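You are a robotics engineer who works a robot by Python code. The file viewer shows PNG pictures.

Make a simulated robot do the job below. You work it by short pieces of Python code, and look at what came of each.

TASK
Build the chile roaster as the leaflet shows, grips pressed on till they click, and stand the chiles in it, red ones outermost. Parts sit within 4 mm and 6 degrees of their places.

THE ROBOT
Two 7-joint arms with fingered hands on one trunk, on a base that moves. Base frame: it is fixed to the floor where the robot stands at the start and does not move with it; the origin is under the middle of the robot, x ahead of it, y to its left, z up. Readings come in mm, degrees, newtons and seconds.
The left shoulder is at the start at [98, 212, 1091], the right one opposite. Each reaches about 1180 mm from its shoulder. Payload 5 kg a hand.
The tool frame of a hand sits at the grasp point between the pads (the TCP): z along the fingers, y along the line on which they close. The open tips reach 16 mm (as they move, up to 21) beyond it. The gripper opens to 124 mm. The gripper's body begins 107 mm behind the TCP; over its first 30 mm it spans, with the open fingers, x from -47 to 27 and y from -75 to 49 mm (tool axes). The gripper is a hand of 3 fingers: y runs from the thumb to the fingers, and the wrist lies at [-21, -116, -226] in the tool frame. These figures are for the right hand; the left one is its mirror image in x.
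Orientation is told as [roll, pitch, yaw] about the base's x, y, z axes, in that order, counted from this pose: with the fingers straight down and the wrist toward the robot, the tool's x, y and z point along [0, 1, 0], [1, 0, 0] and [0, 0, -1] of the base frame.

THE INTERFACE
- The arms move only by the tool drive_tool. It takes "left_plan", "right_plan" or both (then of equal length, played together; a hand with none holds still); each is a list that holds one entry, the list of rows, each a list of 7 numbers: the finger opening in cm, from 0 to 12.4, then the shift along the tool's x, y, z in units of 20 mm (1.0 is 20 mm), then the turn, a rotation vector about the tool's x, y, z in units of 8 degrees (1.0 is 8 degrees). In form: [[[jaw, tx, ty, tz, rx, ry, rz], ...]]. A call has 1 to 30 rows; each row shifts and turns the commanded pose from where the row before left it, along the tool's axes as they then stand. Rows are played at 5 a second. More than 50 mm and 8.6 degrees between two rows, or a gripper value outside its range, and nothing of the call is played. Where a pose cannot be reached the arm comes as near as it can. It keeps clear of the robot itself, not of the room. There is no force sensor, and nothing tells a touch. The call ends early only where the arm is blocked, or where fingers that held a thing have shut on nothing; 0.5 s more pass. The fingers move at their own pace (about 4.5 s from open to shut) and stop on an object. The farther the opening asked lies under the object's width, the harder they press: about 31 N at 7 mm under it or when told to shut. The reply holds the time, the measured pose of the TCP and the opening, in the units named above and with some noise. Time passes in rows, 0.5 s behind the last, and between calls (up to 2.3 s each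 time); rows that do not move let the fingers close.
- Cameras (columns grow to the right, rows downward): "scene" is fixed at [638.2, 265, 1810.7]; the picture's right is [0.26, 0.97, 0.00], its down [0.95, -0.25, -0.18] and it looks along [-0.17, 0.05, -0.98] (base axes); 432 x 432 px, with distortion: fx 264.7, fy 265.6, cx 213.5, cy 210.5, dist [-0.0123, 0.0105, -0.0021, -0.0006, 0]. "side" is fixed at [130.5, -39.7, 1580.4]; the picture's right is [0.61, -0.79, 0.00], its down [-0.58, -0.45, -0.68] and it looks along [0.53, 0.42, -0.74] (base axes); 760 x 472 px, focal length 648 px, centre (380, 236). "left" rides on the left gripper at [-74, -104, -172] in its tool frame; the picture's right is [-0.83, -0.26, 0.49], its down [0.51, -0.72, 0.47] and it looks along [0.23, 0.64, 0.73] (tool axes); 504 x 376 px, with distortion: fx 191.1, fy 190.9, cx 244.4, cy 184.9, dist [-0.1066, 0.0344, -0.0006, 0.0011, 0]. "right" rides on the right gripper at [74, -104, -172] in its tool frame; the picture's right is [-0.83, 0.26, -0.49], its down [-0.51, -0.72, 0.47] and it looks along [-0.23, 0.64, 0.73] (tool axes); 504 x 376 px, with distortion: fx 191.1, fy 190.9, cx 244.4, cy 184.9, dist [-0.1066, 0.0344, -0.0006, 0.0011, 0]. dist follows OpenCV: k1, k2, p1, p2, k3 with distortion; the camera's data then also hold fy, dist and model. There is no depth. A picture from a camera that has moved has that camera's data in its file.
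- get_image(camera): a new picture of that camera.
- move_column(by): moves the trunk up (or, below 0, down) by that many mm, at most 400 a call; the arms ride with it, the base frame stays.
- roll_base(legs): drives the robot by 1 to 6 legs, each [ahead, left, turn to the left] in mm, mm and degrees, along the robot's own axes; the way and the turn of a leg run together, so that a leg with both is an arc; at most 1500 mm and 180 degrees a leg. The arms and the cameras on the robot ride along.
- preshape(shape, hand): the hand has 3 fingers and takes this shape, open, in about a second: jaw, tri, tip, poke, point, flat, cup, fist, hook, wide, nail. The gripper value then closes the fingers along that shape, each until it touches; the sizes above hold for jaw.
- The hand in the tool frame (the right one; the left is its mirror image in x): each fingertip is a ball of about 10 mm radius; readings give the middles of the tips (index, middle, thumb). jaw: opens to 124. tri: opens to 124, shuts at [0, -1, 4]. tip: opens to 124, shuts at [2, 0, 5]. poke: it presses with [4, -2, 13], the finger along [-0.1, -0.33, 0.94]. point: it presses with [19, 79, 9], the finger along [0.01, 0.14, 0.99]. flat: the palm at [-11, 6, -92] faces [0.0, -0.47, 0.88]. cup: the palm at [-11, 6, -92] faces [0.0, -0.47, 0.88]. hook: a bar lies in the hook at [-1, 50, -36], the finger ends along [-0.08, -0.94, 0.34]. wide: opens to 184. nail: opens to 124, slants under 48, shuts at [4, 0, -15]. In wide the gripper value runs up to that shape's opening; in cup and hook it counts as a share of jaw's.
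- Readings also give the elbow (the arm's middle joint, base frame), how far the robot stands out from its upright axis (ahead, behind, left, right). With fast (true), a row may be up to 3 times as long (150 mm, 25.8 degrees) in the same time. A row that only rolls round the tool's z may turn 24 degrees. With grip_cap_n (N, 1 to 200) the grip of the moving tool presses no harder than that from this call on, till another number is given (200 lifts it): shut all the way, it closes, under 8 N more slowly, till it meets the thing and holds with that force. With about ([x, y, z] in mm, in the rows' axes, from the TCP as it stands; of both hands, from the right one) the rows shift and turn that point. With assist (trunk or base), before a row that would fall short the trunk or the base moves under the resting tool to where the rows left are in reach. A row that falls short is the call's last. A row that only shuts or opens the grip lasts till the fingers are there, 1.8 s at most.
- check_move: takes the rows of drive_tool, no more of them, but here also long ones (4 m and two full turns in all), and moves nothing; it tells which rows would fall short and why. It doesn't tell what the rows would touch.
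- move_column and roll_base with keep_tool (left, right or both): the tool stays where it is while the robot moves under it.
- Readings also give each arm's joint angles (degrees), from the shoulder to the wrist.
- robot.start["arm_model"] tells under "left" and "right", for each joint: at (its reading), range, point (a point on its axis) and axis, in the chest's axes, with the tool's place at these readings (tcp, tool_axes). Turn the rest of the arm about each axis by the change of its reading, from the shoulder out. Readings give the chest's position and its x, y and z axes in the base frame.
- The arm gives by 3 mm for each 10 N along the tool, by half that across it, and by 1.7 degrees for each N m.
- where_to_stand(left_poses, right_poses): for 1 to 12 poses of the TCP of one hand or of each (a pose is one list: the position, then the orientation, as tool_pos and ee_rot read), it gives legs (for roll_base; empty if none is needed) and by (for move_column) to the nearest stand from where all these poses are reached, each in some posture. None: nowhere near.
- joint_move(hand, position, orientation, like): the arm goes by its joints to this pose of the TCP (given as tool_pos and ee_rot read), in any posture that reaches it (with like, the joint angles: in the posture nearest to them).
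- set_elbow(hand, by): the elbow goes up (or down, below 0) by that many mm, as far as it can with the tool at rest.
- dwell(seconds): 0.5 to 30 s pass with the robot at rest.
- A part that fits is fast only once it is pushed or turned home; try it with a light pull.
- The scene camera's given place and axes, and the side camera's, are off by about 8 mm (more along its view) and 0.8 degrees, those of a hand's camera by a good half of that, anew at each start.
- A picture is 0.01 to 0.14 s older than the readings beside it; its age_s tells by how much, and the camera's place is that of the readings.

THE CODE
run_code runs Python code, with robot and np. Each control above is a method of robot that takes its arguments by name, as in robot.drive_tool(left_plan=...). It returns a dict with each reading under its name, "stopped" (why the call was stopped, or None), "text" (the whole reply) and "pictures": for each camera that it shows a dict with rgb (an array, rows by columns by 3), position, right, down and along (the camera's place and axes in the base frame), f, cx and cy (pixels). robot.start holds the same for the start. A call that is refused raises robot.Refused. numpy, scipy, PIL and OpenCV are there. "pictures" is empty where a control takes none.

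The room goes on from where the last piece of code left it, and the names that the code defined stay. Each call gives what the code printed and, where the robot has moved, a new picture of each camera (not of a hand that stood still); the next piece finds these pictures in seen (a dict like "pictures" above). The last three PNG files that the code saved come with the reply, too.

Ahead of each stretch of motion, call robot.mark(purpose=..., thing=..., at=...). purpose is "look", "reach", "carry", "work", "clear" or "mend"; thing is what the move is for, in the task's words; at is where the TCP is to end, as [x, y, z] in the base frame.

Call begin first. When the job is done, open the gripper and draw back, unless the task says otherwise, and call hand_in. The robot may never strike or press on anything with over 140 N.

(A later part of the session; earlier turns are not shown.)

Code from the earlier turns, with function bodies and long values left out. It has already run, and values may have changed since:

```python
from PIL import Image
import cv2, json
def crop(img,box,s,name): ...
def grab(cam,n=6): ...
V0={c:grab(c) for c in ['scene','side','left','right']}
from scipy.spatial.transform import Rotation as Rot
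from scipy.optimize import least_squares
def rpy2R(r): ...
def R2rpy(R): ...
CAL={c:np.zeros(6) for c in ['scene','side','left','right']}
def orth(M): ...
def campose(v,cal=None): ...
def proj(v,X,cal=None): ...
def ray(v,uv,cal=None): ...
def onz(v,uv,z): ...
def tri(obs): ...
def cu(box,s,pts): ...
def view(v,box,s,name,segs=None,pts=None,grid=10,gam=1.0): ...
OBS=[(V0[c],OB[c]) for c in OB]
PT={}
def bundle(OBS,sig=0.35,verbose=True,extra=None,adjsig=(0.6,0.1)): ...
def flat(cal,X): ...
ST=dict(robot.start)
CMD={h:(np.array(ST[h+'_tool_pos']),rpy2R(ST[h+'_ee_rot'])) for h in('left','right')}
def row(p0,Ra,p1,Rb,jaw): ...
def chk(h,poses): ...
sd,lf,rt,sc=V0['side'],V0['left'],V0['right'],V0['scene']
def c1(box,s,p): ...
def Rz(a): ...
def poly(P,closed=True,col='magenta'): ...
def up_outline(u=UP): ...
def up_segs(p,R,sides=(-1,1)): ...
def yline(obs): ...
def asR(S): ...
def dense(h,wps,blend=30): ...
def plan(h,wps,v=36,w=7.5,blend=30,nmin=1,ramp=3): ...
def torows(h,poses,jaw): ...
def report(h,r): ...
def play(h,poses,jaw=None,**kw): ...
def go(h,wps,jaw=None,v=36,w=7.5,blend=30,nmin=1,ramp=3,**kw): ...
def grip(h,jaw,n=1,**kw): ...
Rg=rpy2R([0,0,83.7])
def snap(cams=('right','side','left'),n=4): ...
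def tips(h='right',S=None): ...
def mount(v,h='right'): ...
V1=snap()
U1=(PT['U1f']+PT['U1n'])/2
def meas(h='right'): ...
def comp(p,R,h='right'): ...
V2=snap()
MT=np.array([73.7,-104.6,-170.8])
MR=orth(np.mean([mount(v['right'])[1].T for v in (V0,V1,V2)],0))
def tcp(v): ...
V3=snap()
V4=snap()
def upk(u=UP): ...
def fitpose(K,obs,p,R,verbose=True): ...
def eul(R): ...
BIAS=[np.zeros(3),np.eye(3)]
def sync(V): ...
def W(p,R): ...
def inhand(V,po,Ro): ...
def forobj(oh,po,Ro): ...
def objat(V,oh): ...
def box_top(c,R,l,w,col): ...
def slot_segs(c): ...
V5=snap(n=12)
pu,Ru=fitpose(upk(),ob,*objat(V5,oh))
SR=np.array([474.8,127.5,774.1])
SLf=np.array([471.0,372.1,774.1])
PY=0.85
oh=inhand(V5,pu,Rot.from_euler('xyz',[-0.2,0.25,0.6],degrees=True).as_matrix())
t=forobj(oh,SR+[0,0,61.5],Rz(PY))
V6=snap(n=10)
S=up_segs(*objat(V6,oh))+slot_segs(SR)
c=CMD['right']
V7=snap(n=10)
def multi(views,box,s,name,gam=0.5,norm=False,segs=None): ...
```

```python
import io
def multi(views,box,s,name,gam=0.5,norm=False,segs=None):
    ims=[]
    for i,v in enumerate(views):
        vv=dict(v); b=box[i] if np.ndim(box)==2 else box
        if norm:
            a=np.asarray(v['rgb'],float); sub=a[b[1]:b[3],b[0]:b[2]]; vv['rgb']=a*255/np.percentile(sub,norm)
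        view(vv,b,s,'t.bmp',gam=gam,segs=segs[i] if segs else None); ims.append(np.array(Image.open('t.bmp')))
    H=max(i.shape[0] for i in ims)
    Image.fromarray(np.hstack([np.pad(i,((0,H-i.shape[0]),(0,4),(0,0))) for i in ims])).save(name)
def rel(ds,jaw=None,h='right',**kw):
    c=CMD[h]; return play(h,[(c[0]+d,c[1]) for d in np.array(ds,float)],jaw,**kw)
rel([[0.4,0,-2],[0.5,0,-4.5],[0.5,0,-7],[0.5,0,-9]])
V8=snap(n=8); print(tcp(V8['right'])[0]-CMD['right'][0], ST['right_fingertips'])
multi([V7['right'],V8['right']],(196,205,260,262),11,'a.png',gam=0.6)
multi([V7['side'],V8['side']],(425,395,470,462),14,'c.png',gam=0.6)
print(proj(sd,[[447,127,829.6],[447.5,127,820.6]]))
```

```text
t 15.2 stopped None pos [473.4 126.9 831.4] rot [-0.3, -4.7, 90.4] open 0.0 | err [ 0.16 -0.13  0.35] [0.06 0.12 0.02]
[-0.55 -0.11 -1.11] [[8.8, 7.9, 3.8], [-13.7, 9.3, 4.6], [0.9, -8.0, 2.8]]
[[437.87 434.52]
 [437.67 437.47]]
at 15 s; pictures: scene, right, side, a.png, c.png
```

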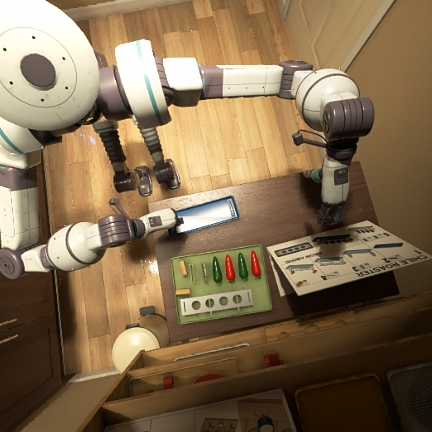

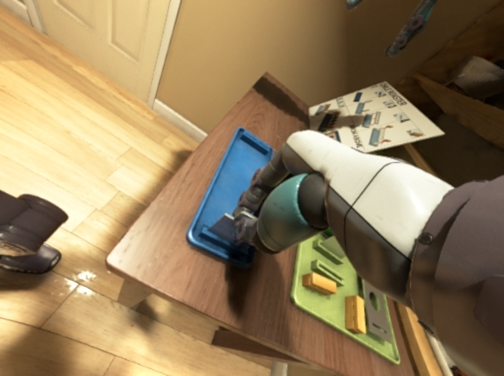

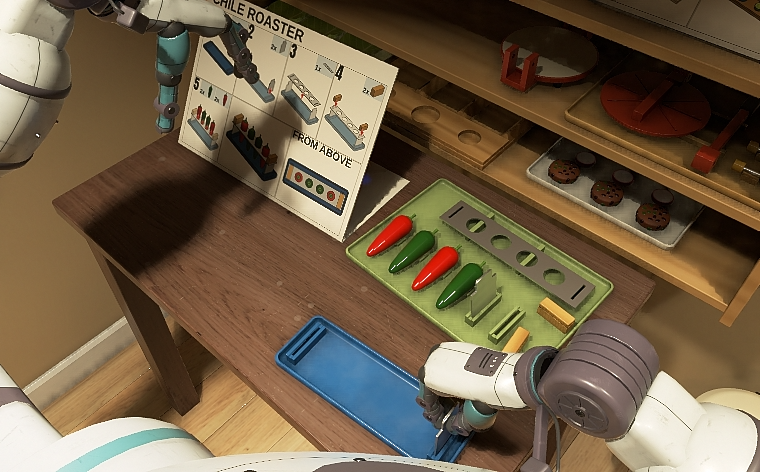

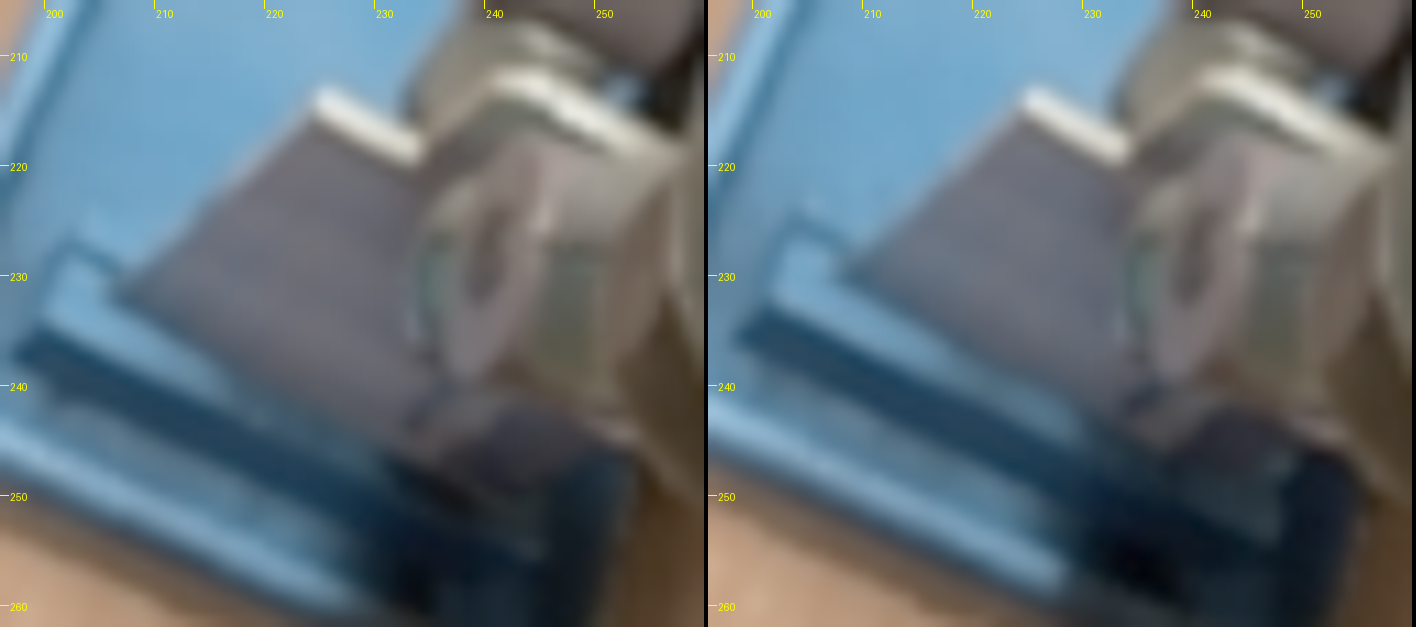

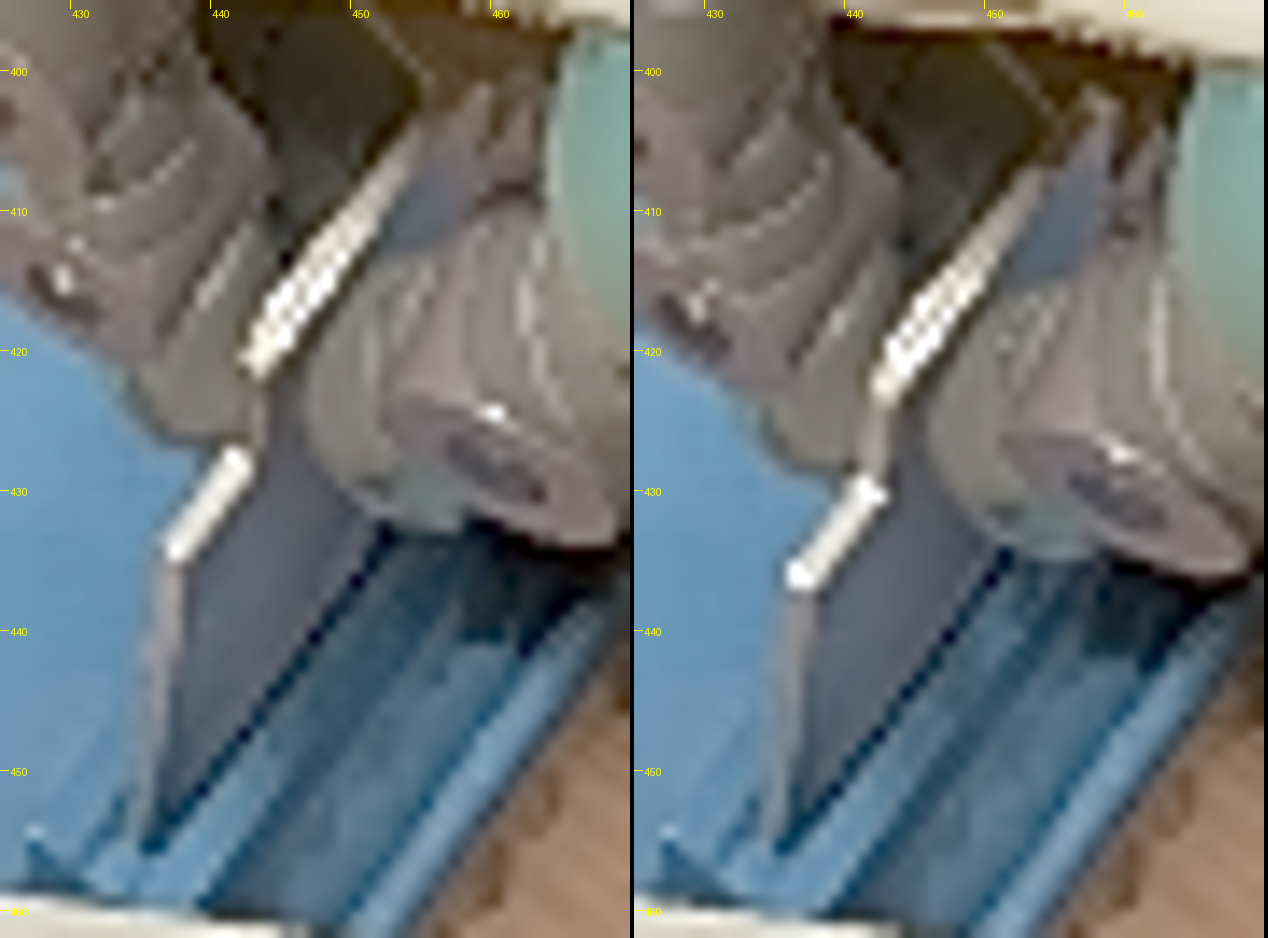

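```python
from scipy import ndimage as ndi
from matplotlib.path import Path as MPath
def rays(v,UV):
    p,R=campose(v); xd=(UV[:,0]-v['cx'])/v['f']; yd=(UV[:,1]-v['cy'])/v.get('fy',v['f']); x,y=xd.copy(),yd.copy()
    if 'dist' in v:
        k1,k2,p1,p2,k3=v['dist']
        for i in range(40):
            r2=x*x+y*y; d=1+k1*r2+k2*r2*r2
            x,y=.5*x+.5*(xd-2*p1*x*y-p2*(r2+2*x*x))/d,.5*y+.5*(yd-p1*(r2+2*y*y)-2*p2*x*y)/d
    return p,np.c_[x,y,np.ones_like(x)]@R.T
HAND=np.zeros((376,504),np.uint8)
cv2.fillPoly(HAND,[np.array([(292,122),(330,124),(450,172),(504,168),(504,376),(440,376),(400,322),(340,280),(318,242),(262,268),(215,262),(195,232),(225,200),(245,165)])],1)
def hp(a):
    g=np.log(np.asarray(a,float).mean(2)+8); g=ndi.gaussian_filter(g,0.7)-ndi.gaussian_filter(g,4); return np.clip(128+g*220,0,255).astype(np.uint8)
def refine(B,A,z=763,mask=None,verbose=True):
    B['adj']=np.zeros(6)
    uu,vv=np.meshgrid(np.arange(504)+.5,np.arange(376)+.5); UV=np.c_[uu.ravel(),vv.ravel()]
    p,d=rays(B,UV); X=p+d*((z-p[2])/d[:,2])[:,None]
    ok=(d[:,2]<0)&(X[:,0]>385)&(X[:,0]<880)&(X[:,1]>45)&(X[:,1]<np.where(X[:,0]<640,800,455))
    ua=proj(A,X).reshape(376,504,2).astype(np.float32)-.5
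    Aw=cv2.remap(np.asarray(A['rgb'],np.float32),ua[...,0],ua[...,1],cv2.INTER_CUBIC)
    Hm=HAND if mask is None else HAND|mask
    bad=cv2.remap(Hm,ua[...,0],ua[...,1],cv2.INTER_NEAREST,borderValue=1)|Hm
    m=cv2.erode((ok.reshape(376,504)&(bad==0)).astype(np.uint8),np.ones((11,11)))
    a,b=hp(np.clip(Aw,0,255)),hp(B['rgb'])
    c=cv2.goodFeaturesToTrack(a,200,0.01,6,mask=m,blockSize=5)
    c2,st,er=cv2.calcOpticalFlowPyrLK(a,b,c,None,winSize=(11,11),maxLevel=1)
    k=st.ravel()==1; c=c[k,0]+.5; c2=c2[k,0]+.5
    p,d=rays(B,c.astype(float)); X=p+d*((z-p[2])/d[:,2])[:,None]
    def f(x):
        B['adj']=x; return np.r_[((proj(B,X)-c2)/0.15).ravel(),x/np.repeat([1,.08],3)]
    s=least_squares(f,np.zeros(6),loss='soft_l1'); s=least_squares(f,s.x,loss='cauchy',f_scale=1.5); B['adj']=s.x
    if verbose: print('refine n',len(X),'med',np.median(abs(s.fun[:-6]))*.15,'adj',s.x)
def tcp(v):
    R=orth(np.c_[v['right'],v['down'],v['along']])@MR.T; p=np.array(v['position'])
    if 'adj' in v: p=p+v['adj'][:3]; R=Rot.from_rotvec(np.radians(v['adj'][3:])).as_matrix()@R
    return p-R@MT,R
for V in (V6,V7,V8): refine(V['right'],V5['right'])
for V in (V2,V3,V4): refine(V['right'],V1['right'])
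rel([[0.2,0,-1.5],[0.3,0,-3]])
V9=snap(n=8); refine(V9['right'],V5['right']); print(ST['right_fingertips'])
for V in (V1,V2,V3,V4,V5,V6,V7,V8,V9): print(tcp(V['right'])[0],tcp(V['right'])[0]-V['right']['CMD']['right'][0])
multi([V8['right'],V9['right']],(196,205,260,262),11,'a.png',gam=0.6)
multi([V8['side'],V9['side']],(425,395,470,462),14,'c.png',gam=0.6)
```

```text
Traceback (most recent call last):
  File "code23", line 3, in <module>
    from matplotlib.path import Path as MPath
ModuleNotFoundError: No module named 'matplotlib'
at 15 s; pictures: none, as the robot has not moved
```

```python
from scipy import ndimage as ndi
def rays(v,UV):
    p,R=campose(v); xd=(UV[:,0]-v['cx'])/v['f']; yd=(UV[:,1]-v['cy'])/v.get('fy',v['f']); x,y=xd.copy(),yd.copy()
    if 'dist' in v:
        k1,k2,p1,p2,k3=v['dist']
        for i in range(40):
            r2=x*x+y*y; d=1+k1*r2+k2*r2*r2
            x,y=.5*x+.5*(xd-2*p1*x*y-p2*(r2+2*x*x))/d,.5*y+.5*(yd-p1*(r2+2*y*y)-2*p2*x*y)/d
    return p,np.c_[x,y,np.ones_like(x)]@R.T
HAND=np.zeros((376,504),np.uint8)
cv2.fillPoly(HAND,[np.array([(292,122),(330,124),(450,172),(504,168),(504,376),(440,376),(400,322),(340,280),(318,242),(262,268),(215,262),(195,232),(225,200),(245,165)],np.int32)],1)
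def hp(a):
    g=np.log(np.asarray(a,float).mean(2)+8); g=ndi.gaussian_filter(g,0.7)-ndi.gaussian_filter(g,4); return np.clip(128+g*220,0,255).astype(np.uint8)
def refine(B,A,z=763,mask=None,verbose=True):
    B['adj']=np.zeros(6)
    uu,vv=np.meshgrid(np.arange(504)+.5,np.arange(376)+.5); UV=np.c_[uu.ravel(),vv.ravel()]
    p,d=rays(B,UV); X=p+d*((z-p[2])/d[:,2])[:,None]
    ok=(d[:,2]<0)&(X[:,0]>385)&(X[:,0]<880)&(X[:,1]>45)&(X[:,1]<np.where(X[:,0]<640,800,455))
    ua=np.clip(proj(A,X),-1000,2000).reshape(376,504,2).astype(np.float32)-.5
    Aw=cv2.remap(np.asarray(A['rgb'],np.float32),ua[...,0],ua[...,1],cv2.INTER_CUBIC)
    Hm=HAND if mask is None else HAND|mask
    bad=cv2.remap(Hm,ua[...,0],ua[...,1],cv2.INTER_NEAREST,borderValue=1)|Hm
    m=cv2.erode((ok.reshape(376,504)&(bad==0)).astype(np.uint8),np.ones((11,11)))
    a,b=hp(np.clip(Aw,0,255)),hp(B['rgb'])
    c=cv2.goodFeaturesToTrack(a,200,0.01,6,mask=m,blockSize=5)
    c2,st,er=cv2.calcOpticalFlowPyrLK(a,b,c,None,winSize=(11,11),maxLevel=1)
    k=st.ravel()==1; c=c[k,0]+.5; c2=c2[k,0]+.5
    p,d=rays(B,c.astype(float)); X=p+d*((z-p[2])/d[:,2])[:,None]
    def f(x):
        B['adj']=x; return np.r_[((proj(B,X)-c2)/0.15).ravel(),x/np.repeat([1,.08],3)]
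    s=least_squares(f,np.zeros(6),loss='soft_l1'); s=least_squares(f,s.x,loss='cauchy',f_scale=1.5); B['adj']=s.x
    if verbose: print('refine n',len(X),'med %.2f'%(np.median(abs(s.fun[:-6]))*.15),'adj',s.x)
def tcp(v):
    R=orth(np.c_[v['right'],v['down'],v['along']])@MR.T; p=np.array(v['position'])
    if 'adj' in v: p=p+v['adj'][:3]; R=Rot.from_rotvec(np.radians(v['adj'][3:])).as_matrix()@R
    return p-R@MT,R
for V in (V6,V7,V8): refine(V['right'],V5['right'])
for V in (V2,V3,V4): refine(V['right'],V1['right'])
rel([[0.2,0,-1.5],[0.3,0,-3]])
V9=snap(n=8); refine(V9['right'],V5['right']); print(ST['right_fingertips'])
for V in (V1,V2,V3,V4,V5,V6,V7,V8,V9): print(tcp(V['right'])[0],tcp(V['right'])[0]-V['right']['CMD']['right'][0])
multi([V8['right'],V9['right']],(196,205,260,262),11,'a.png',gam=0.6)
multi([V8['side'],V9['side']],(425,395,470,462),14,'c.png',gam=0.6)
```

```text
refine n 72 med 0.15 adj [-0.37 -1.27  1.5  -0.2   0.02  0.01]
refine n 67 med 0.30 adj [ 0.07  0.51  1.18 -0.18  0.19  0.07]
refine n 62 med 0.41 adj [-0.13  0.06  2.44 -0.01  0.08 -0.01]
refine n 108 med 0.51 adj [ 0.65 -1.04 -0.65  0.19  0.1   0.02]
refine n 123 med 0.52 adj [ 0.98 -1.09 -1.    0.21  0.2   0.01]
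refine n 107 med 0.18 adj [ 0.13 -1.85 -0.7   0.12  0.04 -0.02]
t 15.8 stopped None pos [473.1 127.1 831. ] rot [-0.3, -4.8, 90.4] open 0.0 | err [-0.44  0.07  2.95] [0.16 0.12 0.02]
refine n 62 med 0.36 adj [-0.18 -0.24  1.41 -0.08  0.07  0.07]
[[8.8, 7.9, 3.8], [-13.7, 9.3, 4.6], [0.9, -8.0, 2.8]]
[678.11 161.28 871.1 ] [ 0.43  0.1  -0.9 ]
[676.27 162.32 831.43] [0.69 0.5  0.33]
[676.47 162.5  830.41] [ 0.89  0.67 -0.69]
[675.61 161.58 864.  ] [0.03 0.26 0.9 ]
[471.89 124.58 853.06] [-0.75 -0.3   0.76]
[473.44 126.81 848.17] [-0.   -0.22  2.12]
[472.03 126.66 840.39] [-0.71 -0.37  0.34]
[472.35 126.95 832.26] [-0.89 -0.08  1.21]
[472.   127.28 831.9 ] [-1.55  0.25  3.85]
at 16 s; pictures: scene, side, a.png, c.png
```

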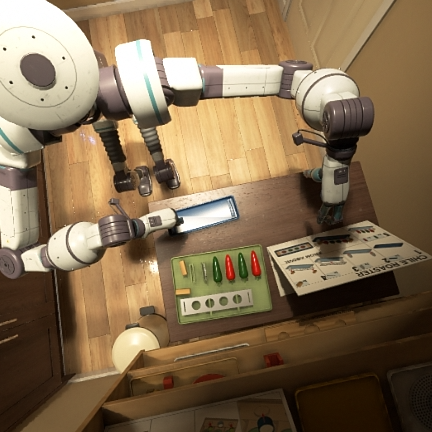

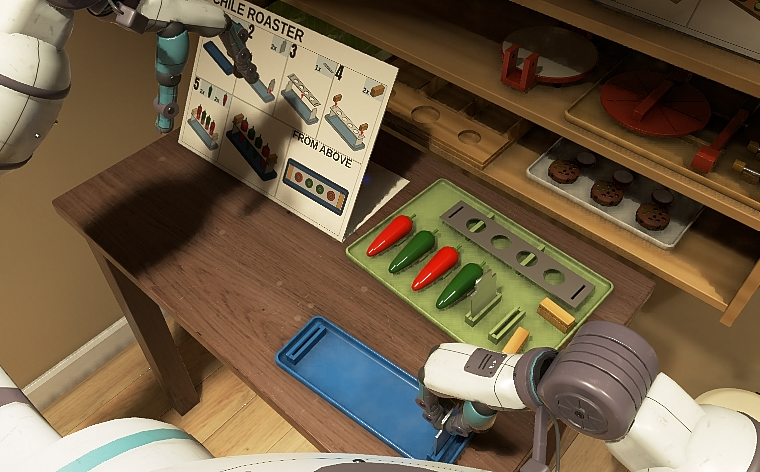

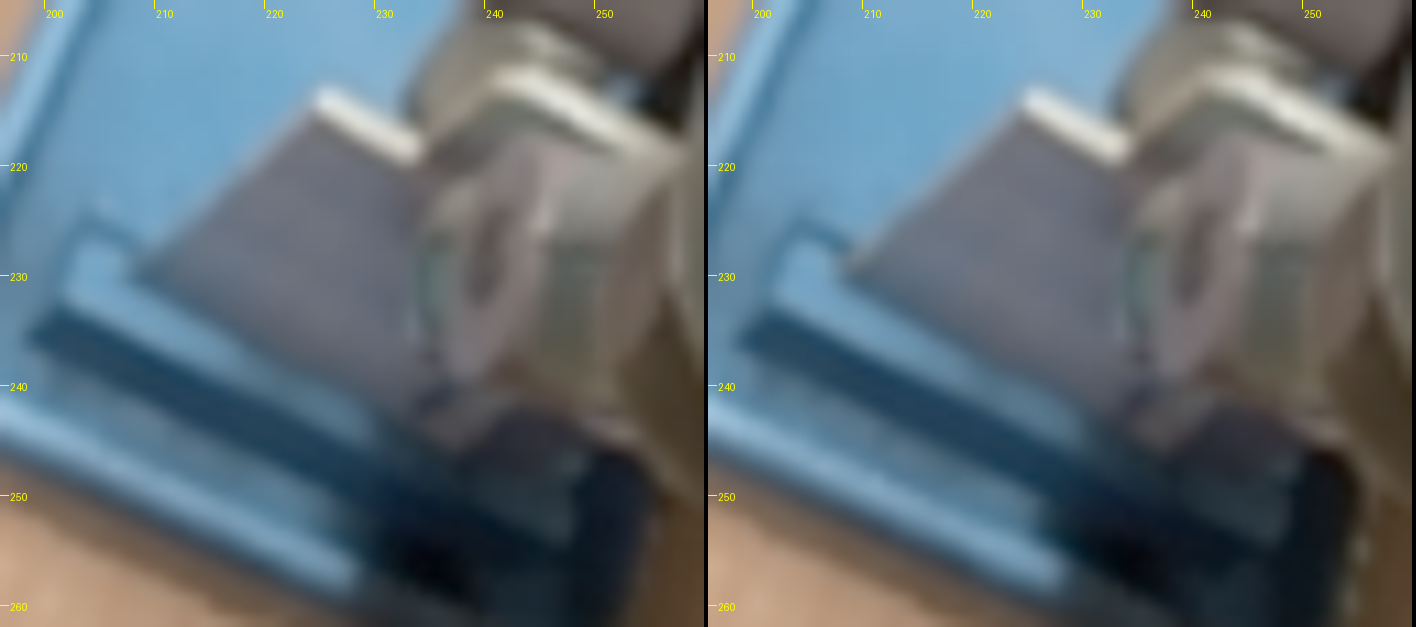

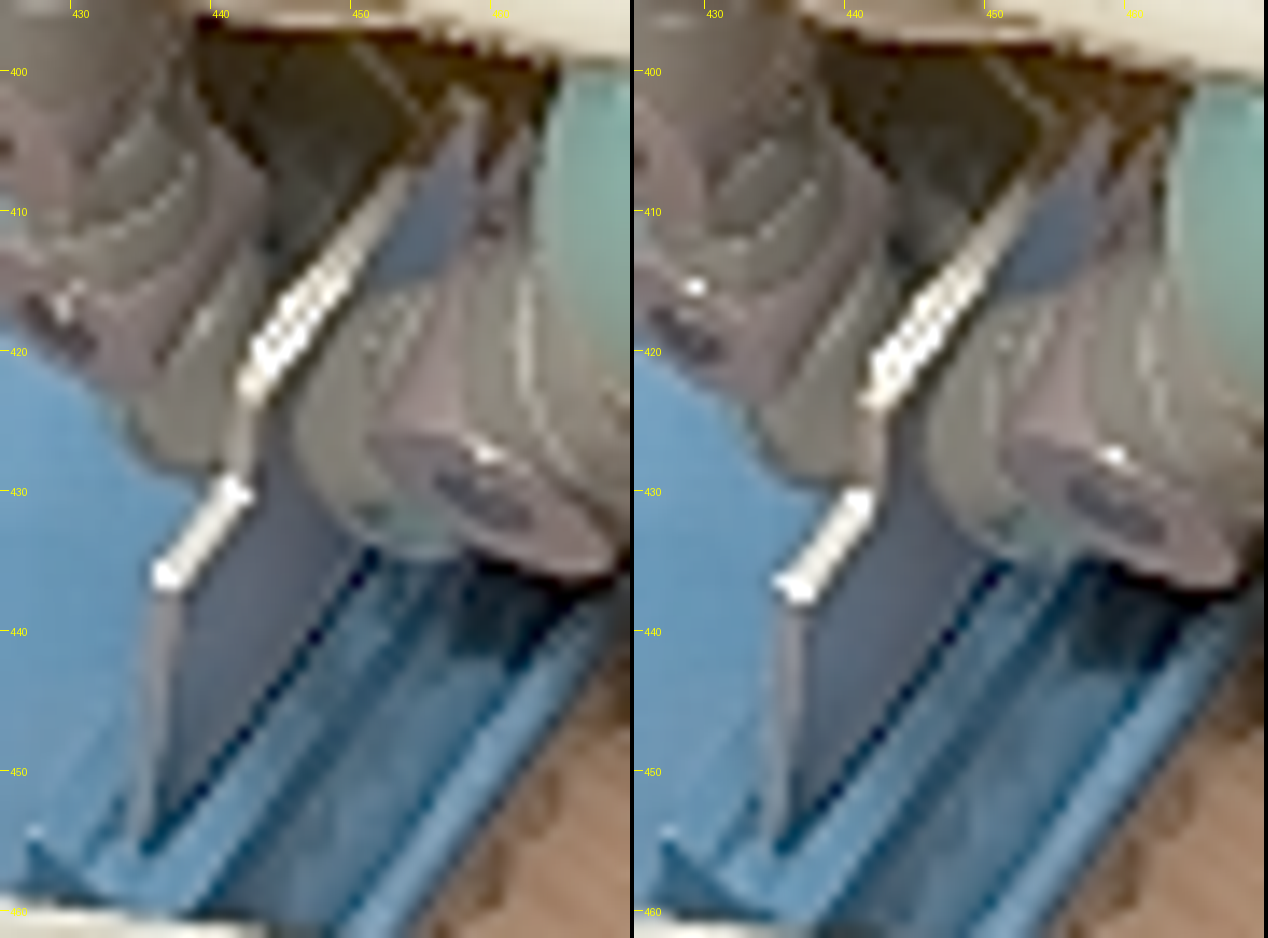

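```python
a,e=tri([(sd,np.array([477.0,281.6])),(lf,np.array([431.2,122.9]))]); print(a,e)
U1t=a+Rz(-6.3)@[15.3,0,0]; print(U1t)
robot.mark(purpose='clear',thing='first upright',at=(CMD['right'][0]+[0,0,45]).tolist())
rel([[0,0,2.2]]*5,jaw=[0,4,9,14,14])
g=np.r_[U1t[:2],872]+Rg@[4,-1,0]
robot.mark(purpose='reach',thing='second upright',at=[g[0],g[1],828.])
c=CMD['right']
go('right',[(c[0]+[0,0,62],None),(g+[-15,-5,25],Rg),(g,Rg)],jaw=[14,14,14,14,20],blend=[26,25],v=32)
V10=snap(n=6)
S=up_segs(U1,Rz(-6.3))+up_segs(SR+[0,0,46.2],Rz(PY))
view(V10['right'],(185,190,285,280),10,'a.png',S)
multi([V10['side'],V10['side']],[(420,390,475,465),(455,260,520,335)],12,'b.png',gam=.8,segs=[S,S])
view(V10['right'],(0,180,100,280),10,'c.png',S)
```

```text
[669.9  213.55 836.78] [-0.05  0.06 -0.05 -0.11]
[685.11 211.87 836.78]
t 17.7 stopped None pos [475.3 127.6 830. ] rot [-0.3, -4.8, 90.4] open 15.9 | err [ 1.76  0.57 -0.25] [0.16 0.12 0.02]
t 20.5 stopped None pos [681.4 212.7 872.7] rot [0.1, -0.4, 83.9] open 22.0 | err [0.38 1.38 0.7 ] [0.41 0.06 0.2 ]
at 21 s; pictures: scene, right, side, a.png, b.png, c.png
```

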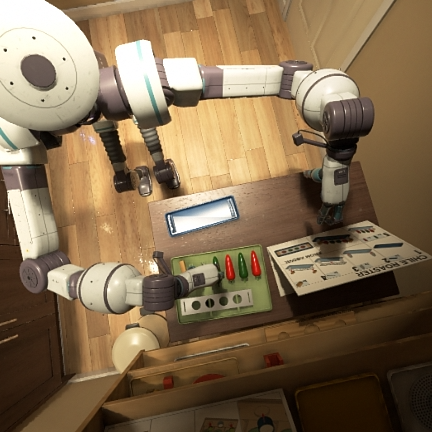

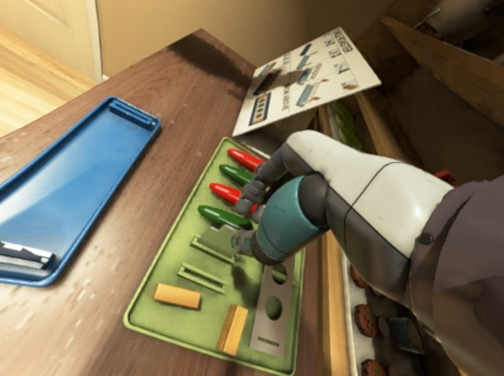

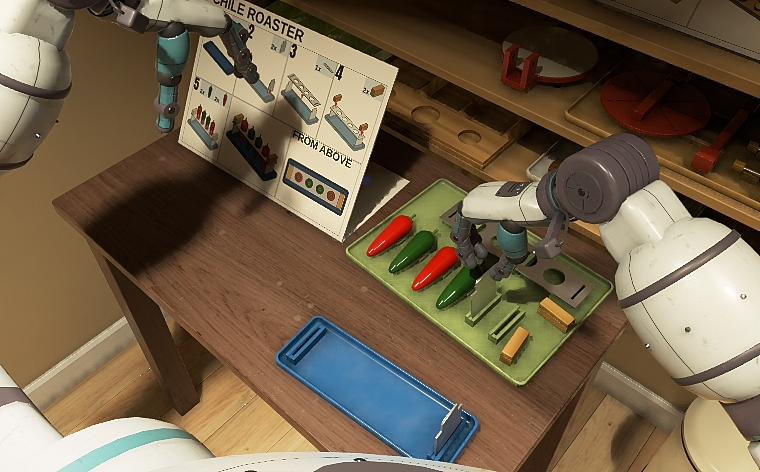

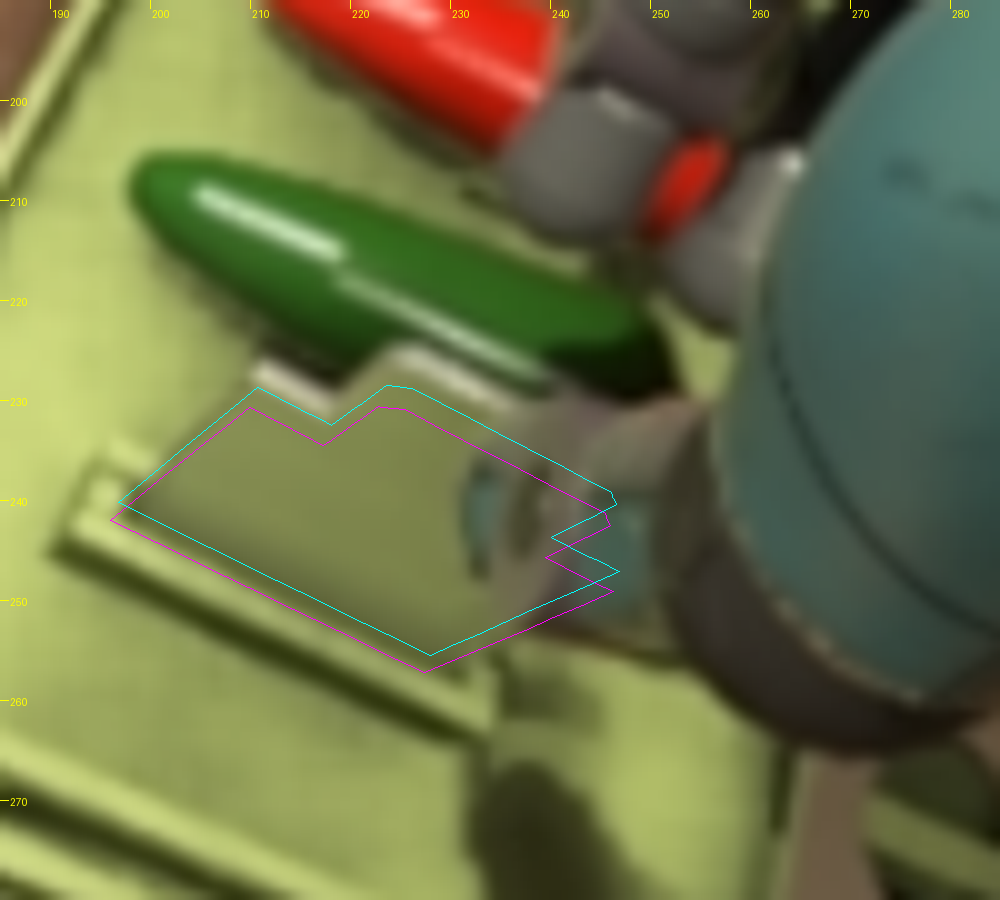

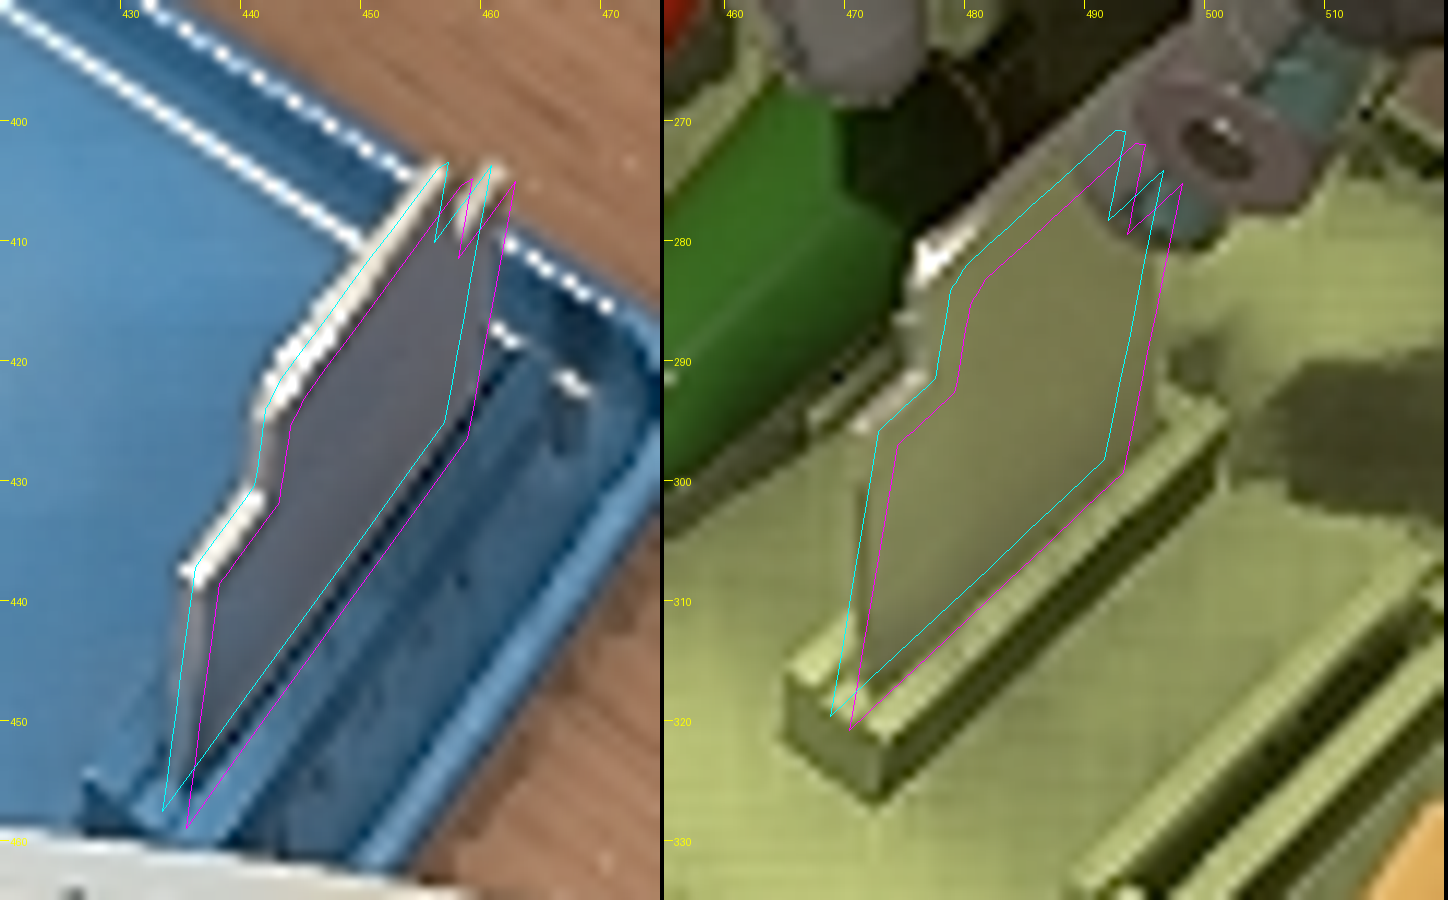

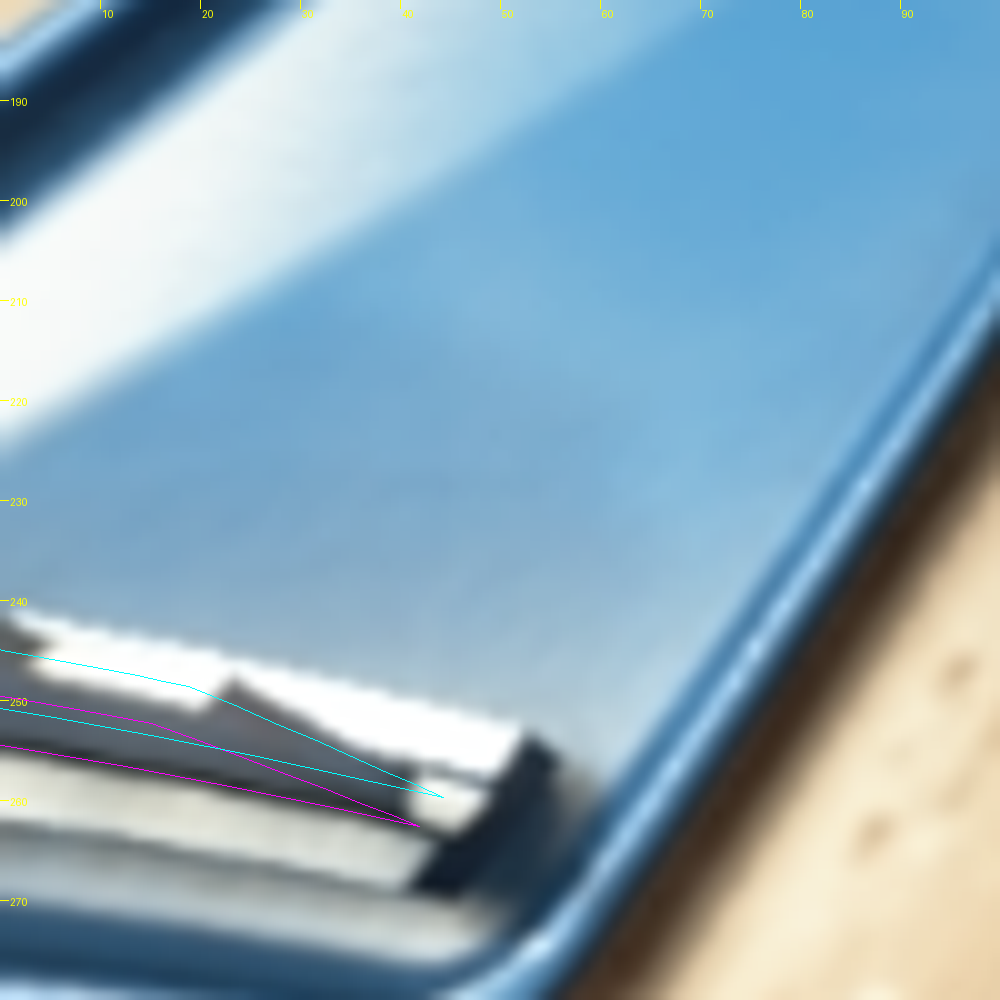

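```python
def sync(V,wr=0.5):
    p,R=tcp(V['right']); S=V['right']['ST']; pm=np.array(S['right_tool_pos']); c=V['right']['CMD']['right']
    BIAS[0]=(1-wr)*p+wr*pm-c[0]; BIAS[1]=orth((1-wr)*R+wr*rpy2R(S['right_ee_rot']))@c[1].T
    print('bias',BIAS[0],eul(BIAS[1]))
sync(V10)
g=np.array([684.9,210.8,829.5])+Rg@[4,0,0]
go('right',[W(g,Rg)],jaw=14,v=12)
grip('right',0,2)
print(ST['right_fingertips'])
V11=snap()
oh1=(oh[0]+[0,0,-1.5],oh[1])
t=forobj(oh1,SLf+[0,0,68],Rz(PY))
robot.mark(purpose='carry',thing='second upright to the left slot of the pan',at=(t[0]-[0,0,22]).tolist())
c=CMD['right']; BIAS[0]=np.array([-0.5,0,0.5])
ps=plan('right',[(c[0]+[0,1.5,22],None)],v=9,ramp=0)
sv=CMD['right']; CMD['right']=ps[-1]
ps+=plan('right',[(c[0]+[0,3,75],None),W(t[0]+[10,-10,45],t[1]),W(*t)],v=30,ramp=2.5); CMD['right']=sv
play('right',ps)
V12=snap(n=10); sync(V12); print(ST['right_fingertips'])
S=up_segs(*objat(V12,oh1))+slot_segs(SLf)
multi([V12['right'],V12['right']],(190,205,260,270),11,'a.png',segs=[S,None])
multi([V12['side'],V12['side']],(275,285,335,370),12,'b.png',segs=[S,None],gam=.7)
multi([V12['left'],V12['left']],(400,195,490,285),9,'c.png',segs=[S,None],gam=.7)
```

```text
bias [0.8  0.73 0.7 ] [0.36 0.03 0.2 ]
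t 22.2 stopped None pos [681.  211.9 827.9] rot [0.1, 0.2, 83.3] open 14.4 | err [ 0.88  1.39 -0.9 ] [ 0.17  0.16 -0.2 ]
t 23.5 stopped None pos [681.2 211.7 827.9] rot [0.0, 0.1, 83.3] open 0.0 | err [ 1.08  1.19 -0.9 ] [ 0.26  0.04 -0.2 ]
[[8.3, 5.9, 5.4], [-15.9, 8.8, 3.7], [-0.3, -10.1, 2.1]]
t 27.4 stopped None pos [468.7 372.  850.8] rot [0.0, -4.9, 90.2] open 0.0 | err [-0.34  0.15 -0.61] [ 0.42  0.25 -0.17]
bias [-0.59 -0.07 -0.57] [ 0.43  0.26 -0.11]
[[8.6, 7.0, 5.2], [-14.9, 7.2, 3.5], [0.6, -10.4, 3.1]]
at 27 s; pictures: scene, right, side, a.png, b.png, c.png
```

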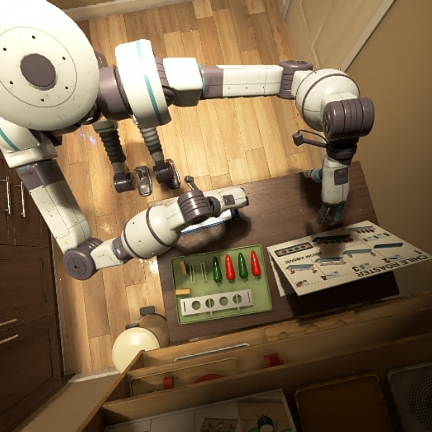

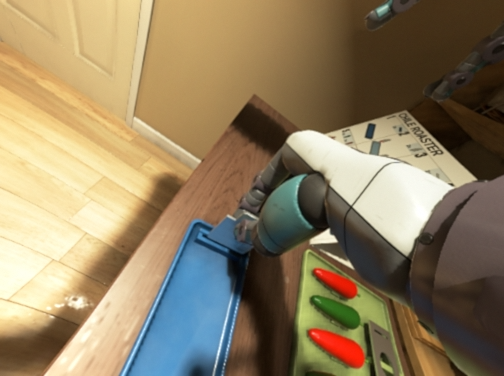

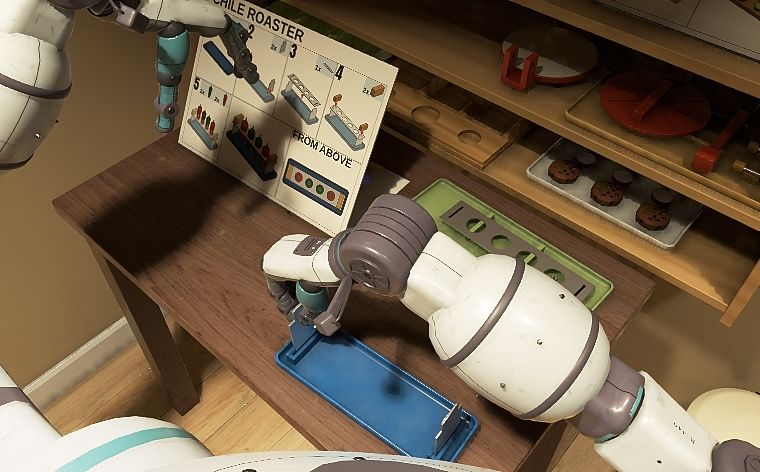

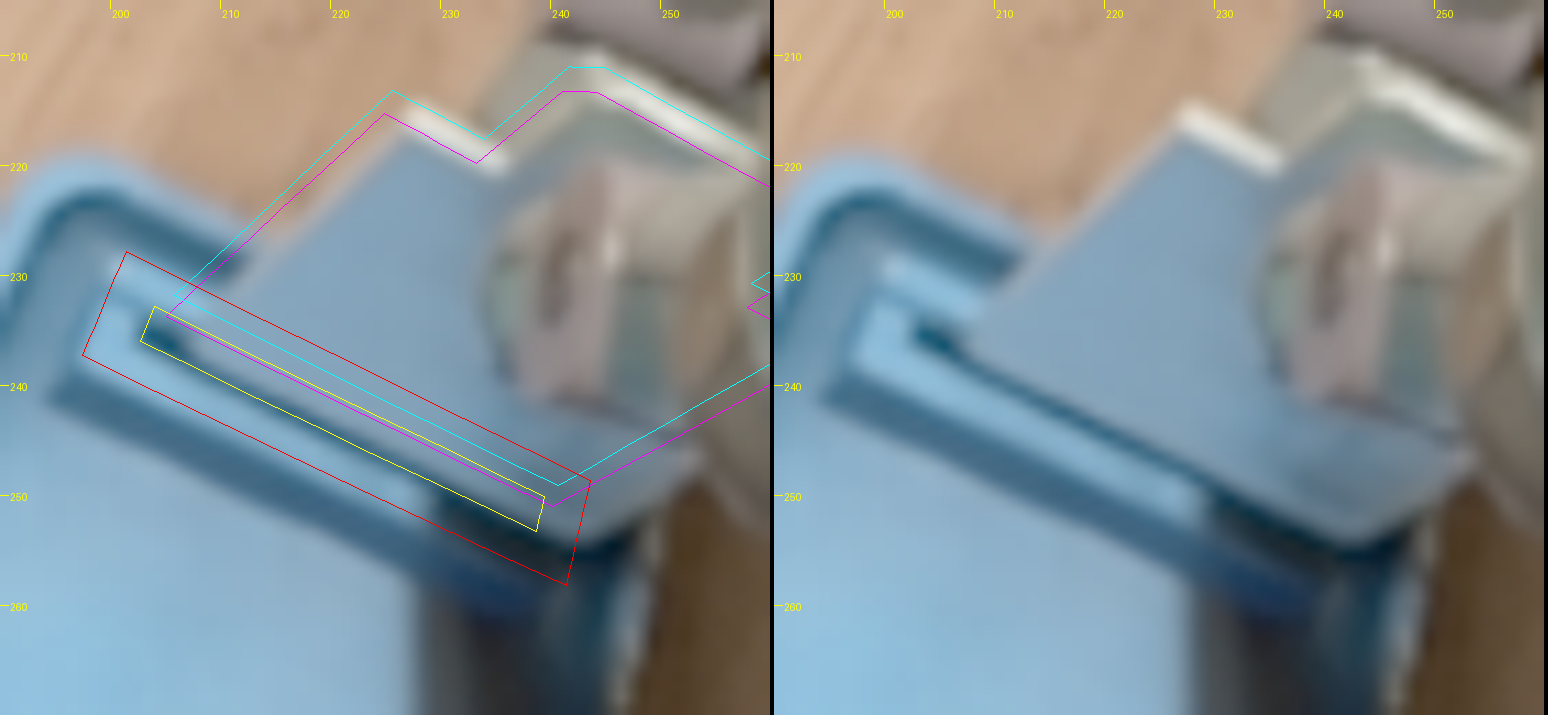

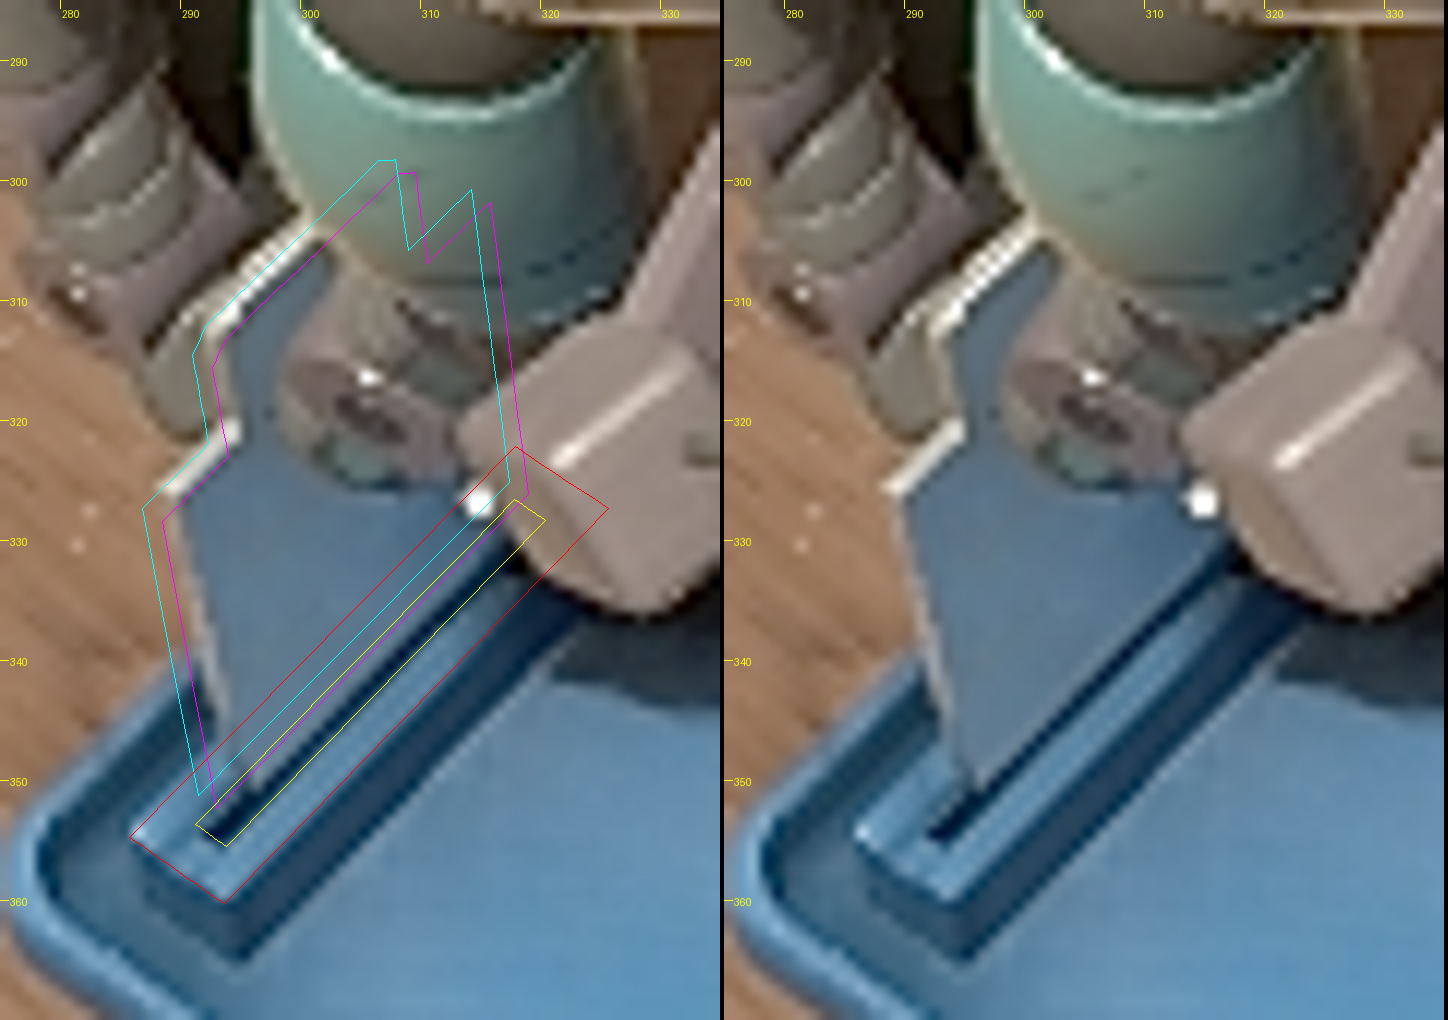

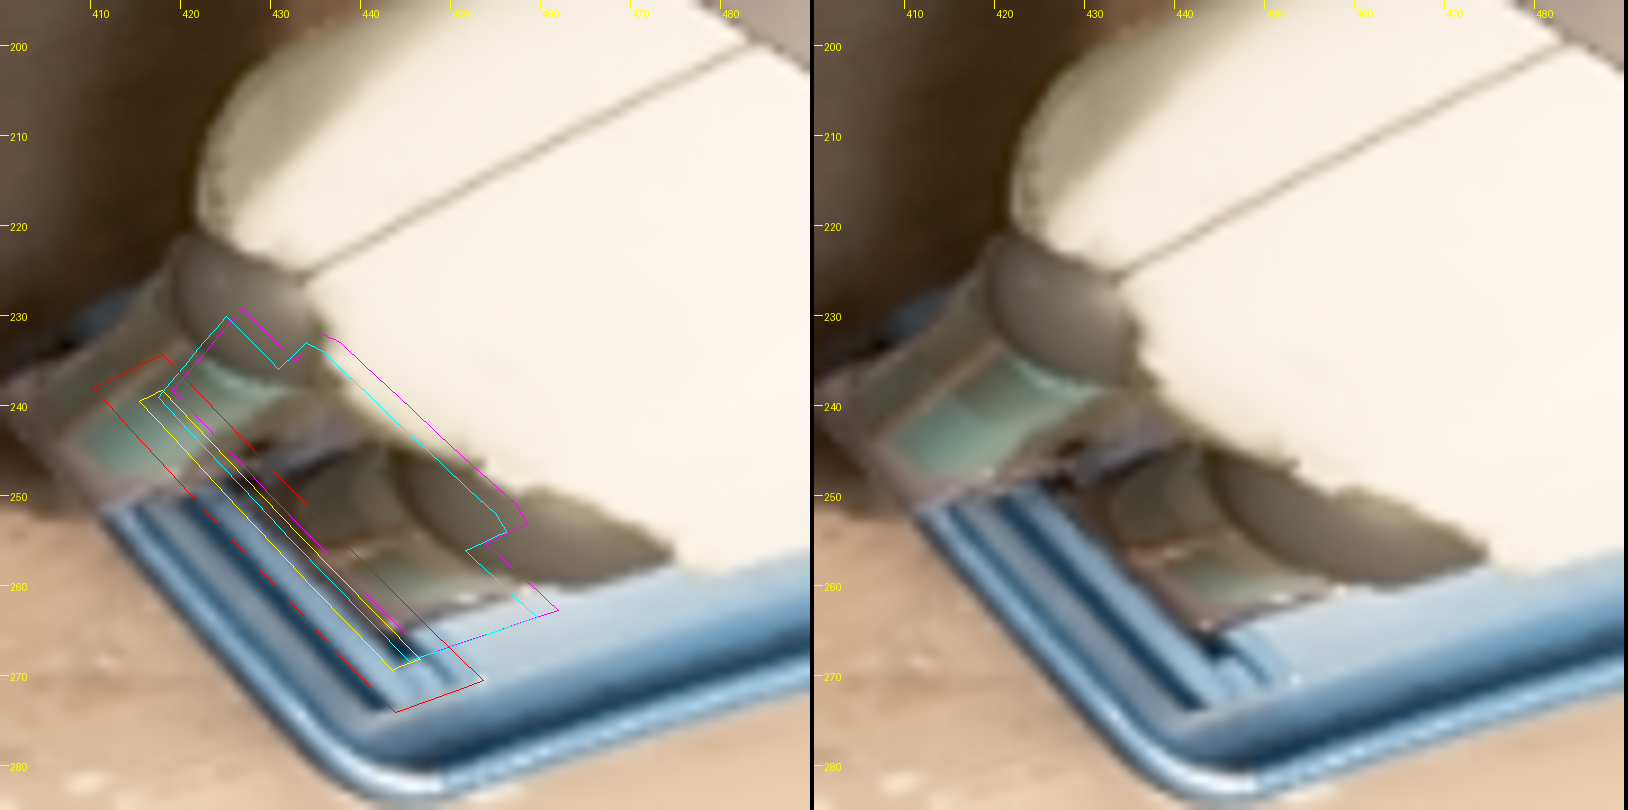

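```python
o=cu((190,205),11,dict(PLnr=(73,367),PLnl=(114,258),PLn=(138,332))); o['Tnl']=np.array([254.2,94.0])
print(proj(V12['right'],PT['Tnl'])); o.pop('Tnl')
OBS.append((V12['right'],o))
s=bundle(OBS,extra=flat,adjsig=(0.8,0.08))
print(CAL,[v.get('adj') for v,o in OBS])
for k,v in PT.items():
    if k[0] in 'P': print(k,v,end='; ')
V12['left']['adj']=V0['left']['adj']
for k in('position','right','down','along'): V12['left'][k]=V0['left'][k]
ob=[(V12['right'],cu((190,205),11,dict(sn=(410,110),inn=(505,166),tn=(594,75),bnR=(178,352),bfR=(578,545)))),(V12['side'],cu((275,285),12,dict(sn=(166,492),inn=(238,429),tn=(217,318),bnR=(250,793)))),(V12['left'],cu((400,195),9,dict(bnL=(389,636),sn=(524,590))))]
pu,Ru=fitpose(upk(),ob,*objat(V12,oh1)); print(pu,eul(Ru),'bottom',pu+Ru@[0,0,-60])
print(np.mean([PT[k] for k in('PLnr','PLnl','PLfr','PLfl')],0),(PT['PLn']+PT['PLf'])/2)
```

```text
[[255.11  93.44]]
side rms 0.21 {}
scene rms 0.25 {}
right rms 0.20 {}
left rms 0.21 {}
right rms 0.21 {}
right rms 0.19 {}
right rms 0.14 {}
{'scene': array([-0.27, -0.99, -1.4 , -0.58, -0.67,  0.05]), 'side': array([-0.02,  1.11,  6.94, -0.39, -0.46,  0.04]), 'left': array([ 0.02,  1.31, -1.82, -0.35, -0.11,  0.1 ]), 'right': array([-0.26, -0.05, -2.15, -0.44,  0.06,  0.15])} [None, None, array([ 0.09,  0.05, -0.11, -0.01, -0.  , -0.03]), array([-0.11,  0.03,  0.01,  0.02,  0.02,  0.01]), array([-0.57,  0.11,  0.09,  0.  ,  0.07, -0.01]), array([ 0.33, -0.73, -0.17, -0.04, -0.05,  0.01]), array([ 0.24,  0.48,  0.24,  0.02, -0.01, -0.  ])]
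PLf [499.23 371.74 774.98]; PLfl [505.84 379.82 774.57]; PLfr [505.41 363.86 774.43]; PLn [441.72 371.14 774.16]; PLnl [435.64 378.1  774.67]; PLnr [436.06 362.95 774.64]; PRf [504.09 127.06 773.15]; PRfl [509.78 135.36 774.56]; PRfr [510.45 119.7  774.5 ]; PRn [445.86 126.96 772.73]; PRnl [439.56 134.53 774.67]; PRnr [439.37 118.61 774.08]; res [-0.54  0.45 -0.8  -0.09  1.18  0.77  0.61 -0.21 -0.25 -0.03 -0.33  0.12 -0.7  -0.01 -0.23 -0.08 -0.01 -0.4   0.51 -0.63 -0.18  0.49]
[473.1  371.46 842.17] [-2.17 -1.42 -0.68] bottom [474.56 369.17 782.24]
[470.74 371.18 774.58] [470.47 371.44 774.57]
at 27 s; pictures: none, as the robot has not moved
```

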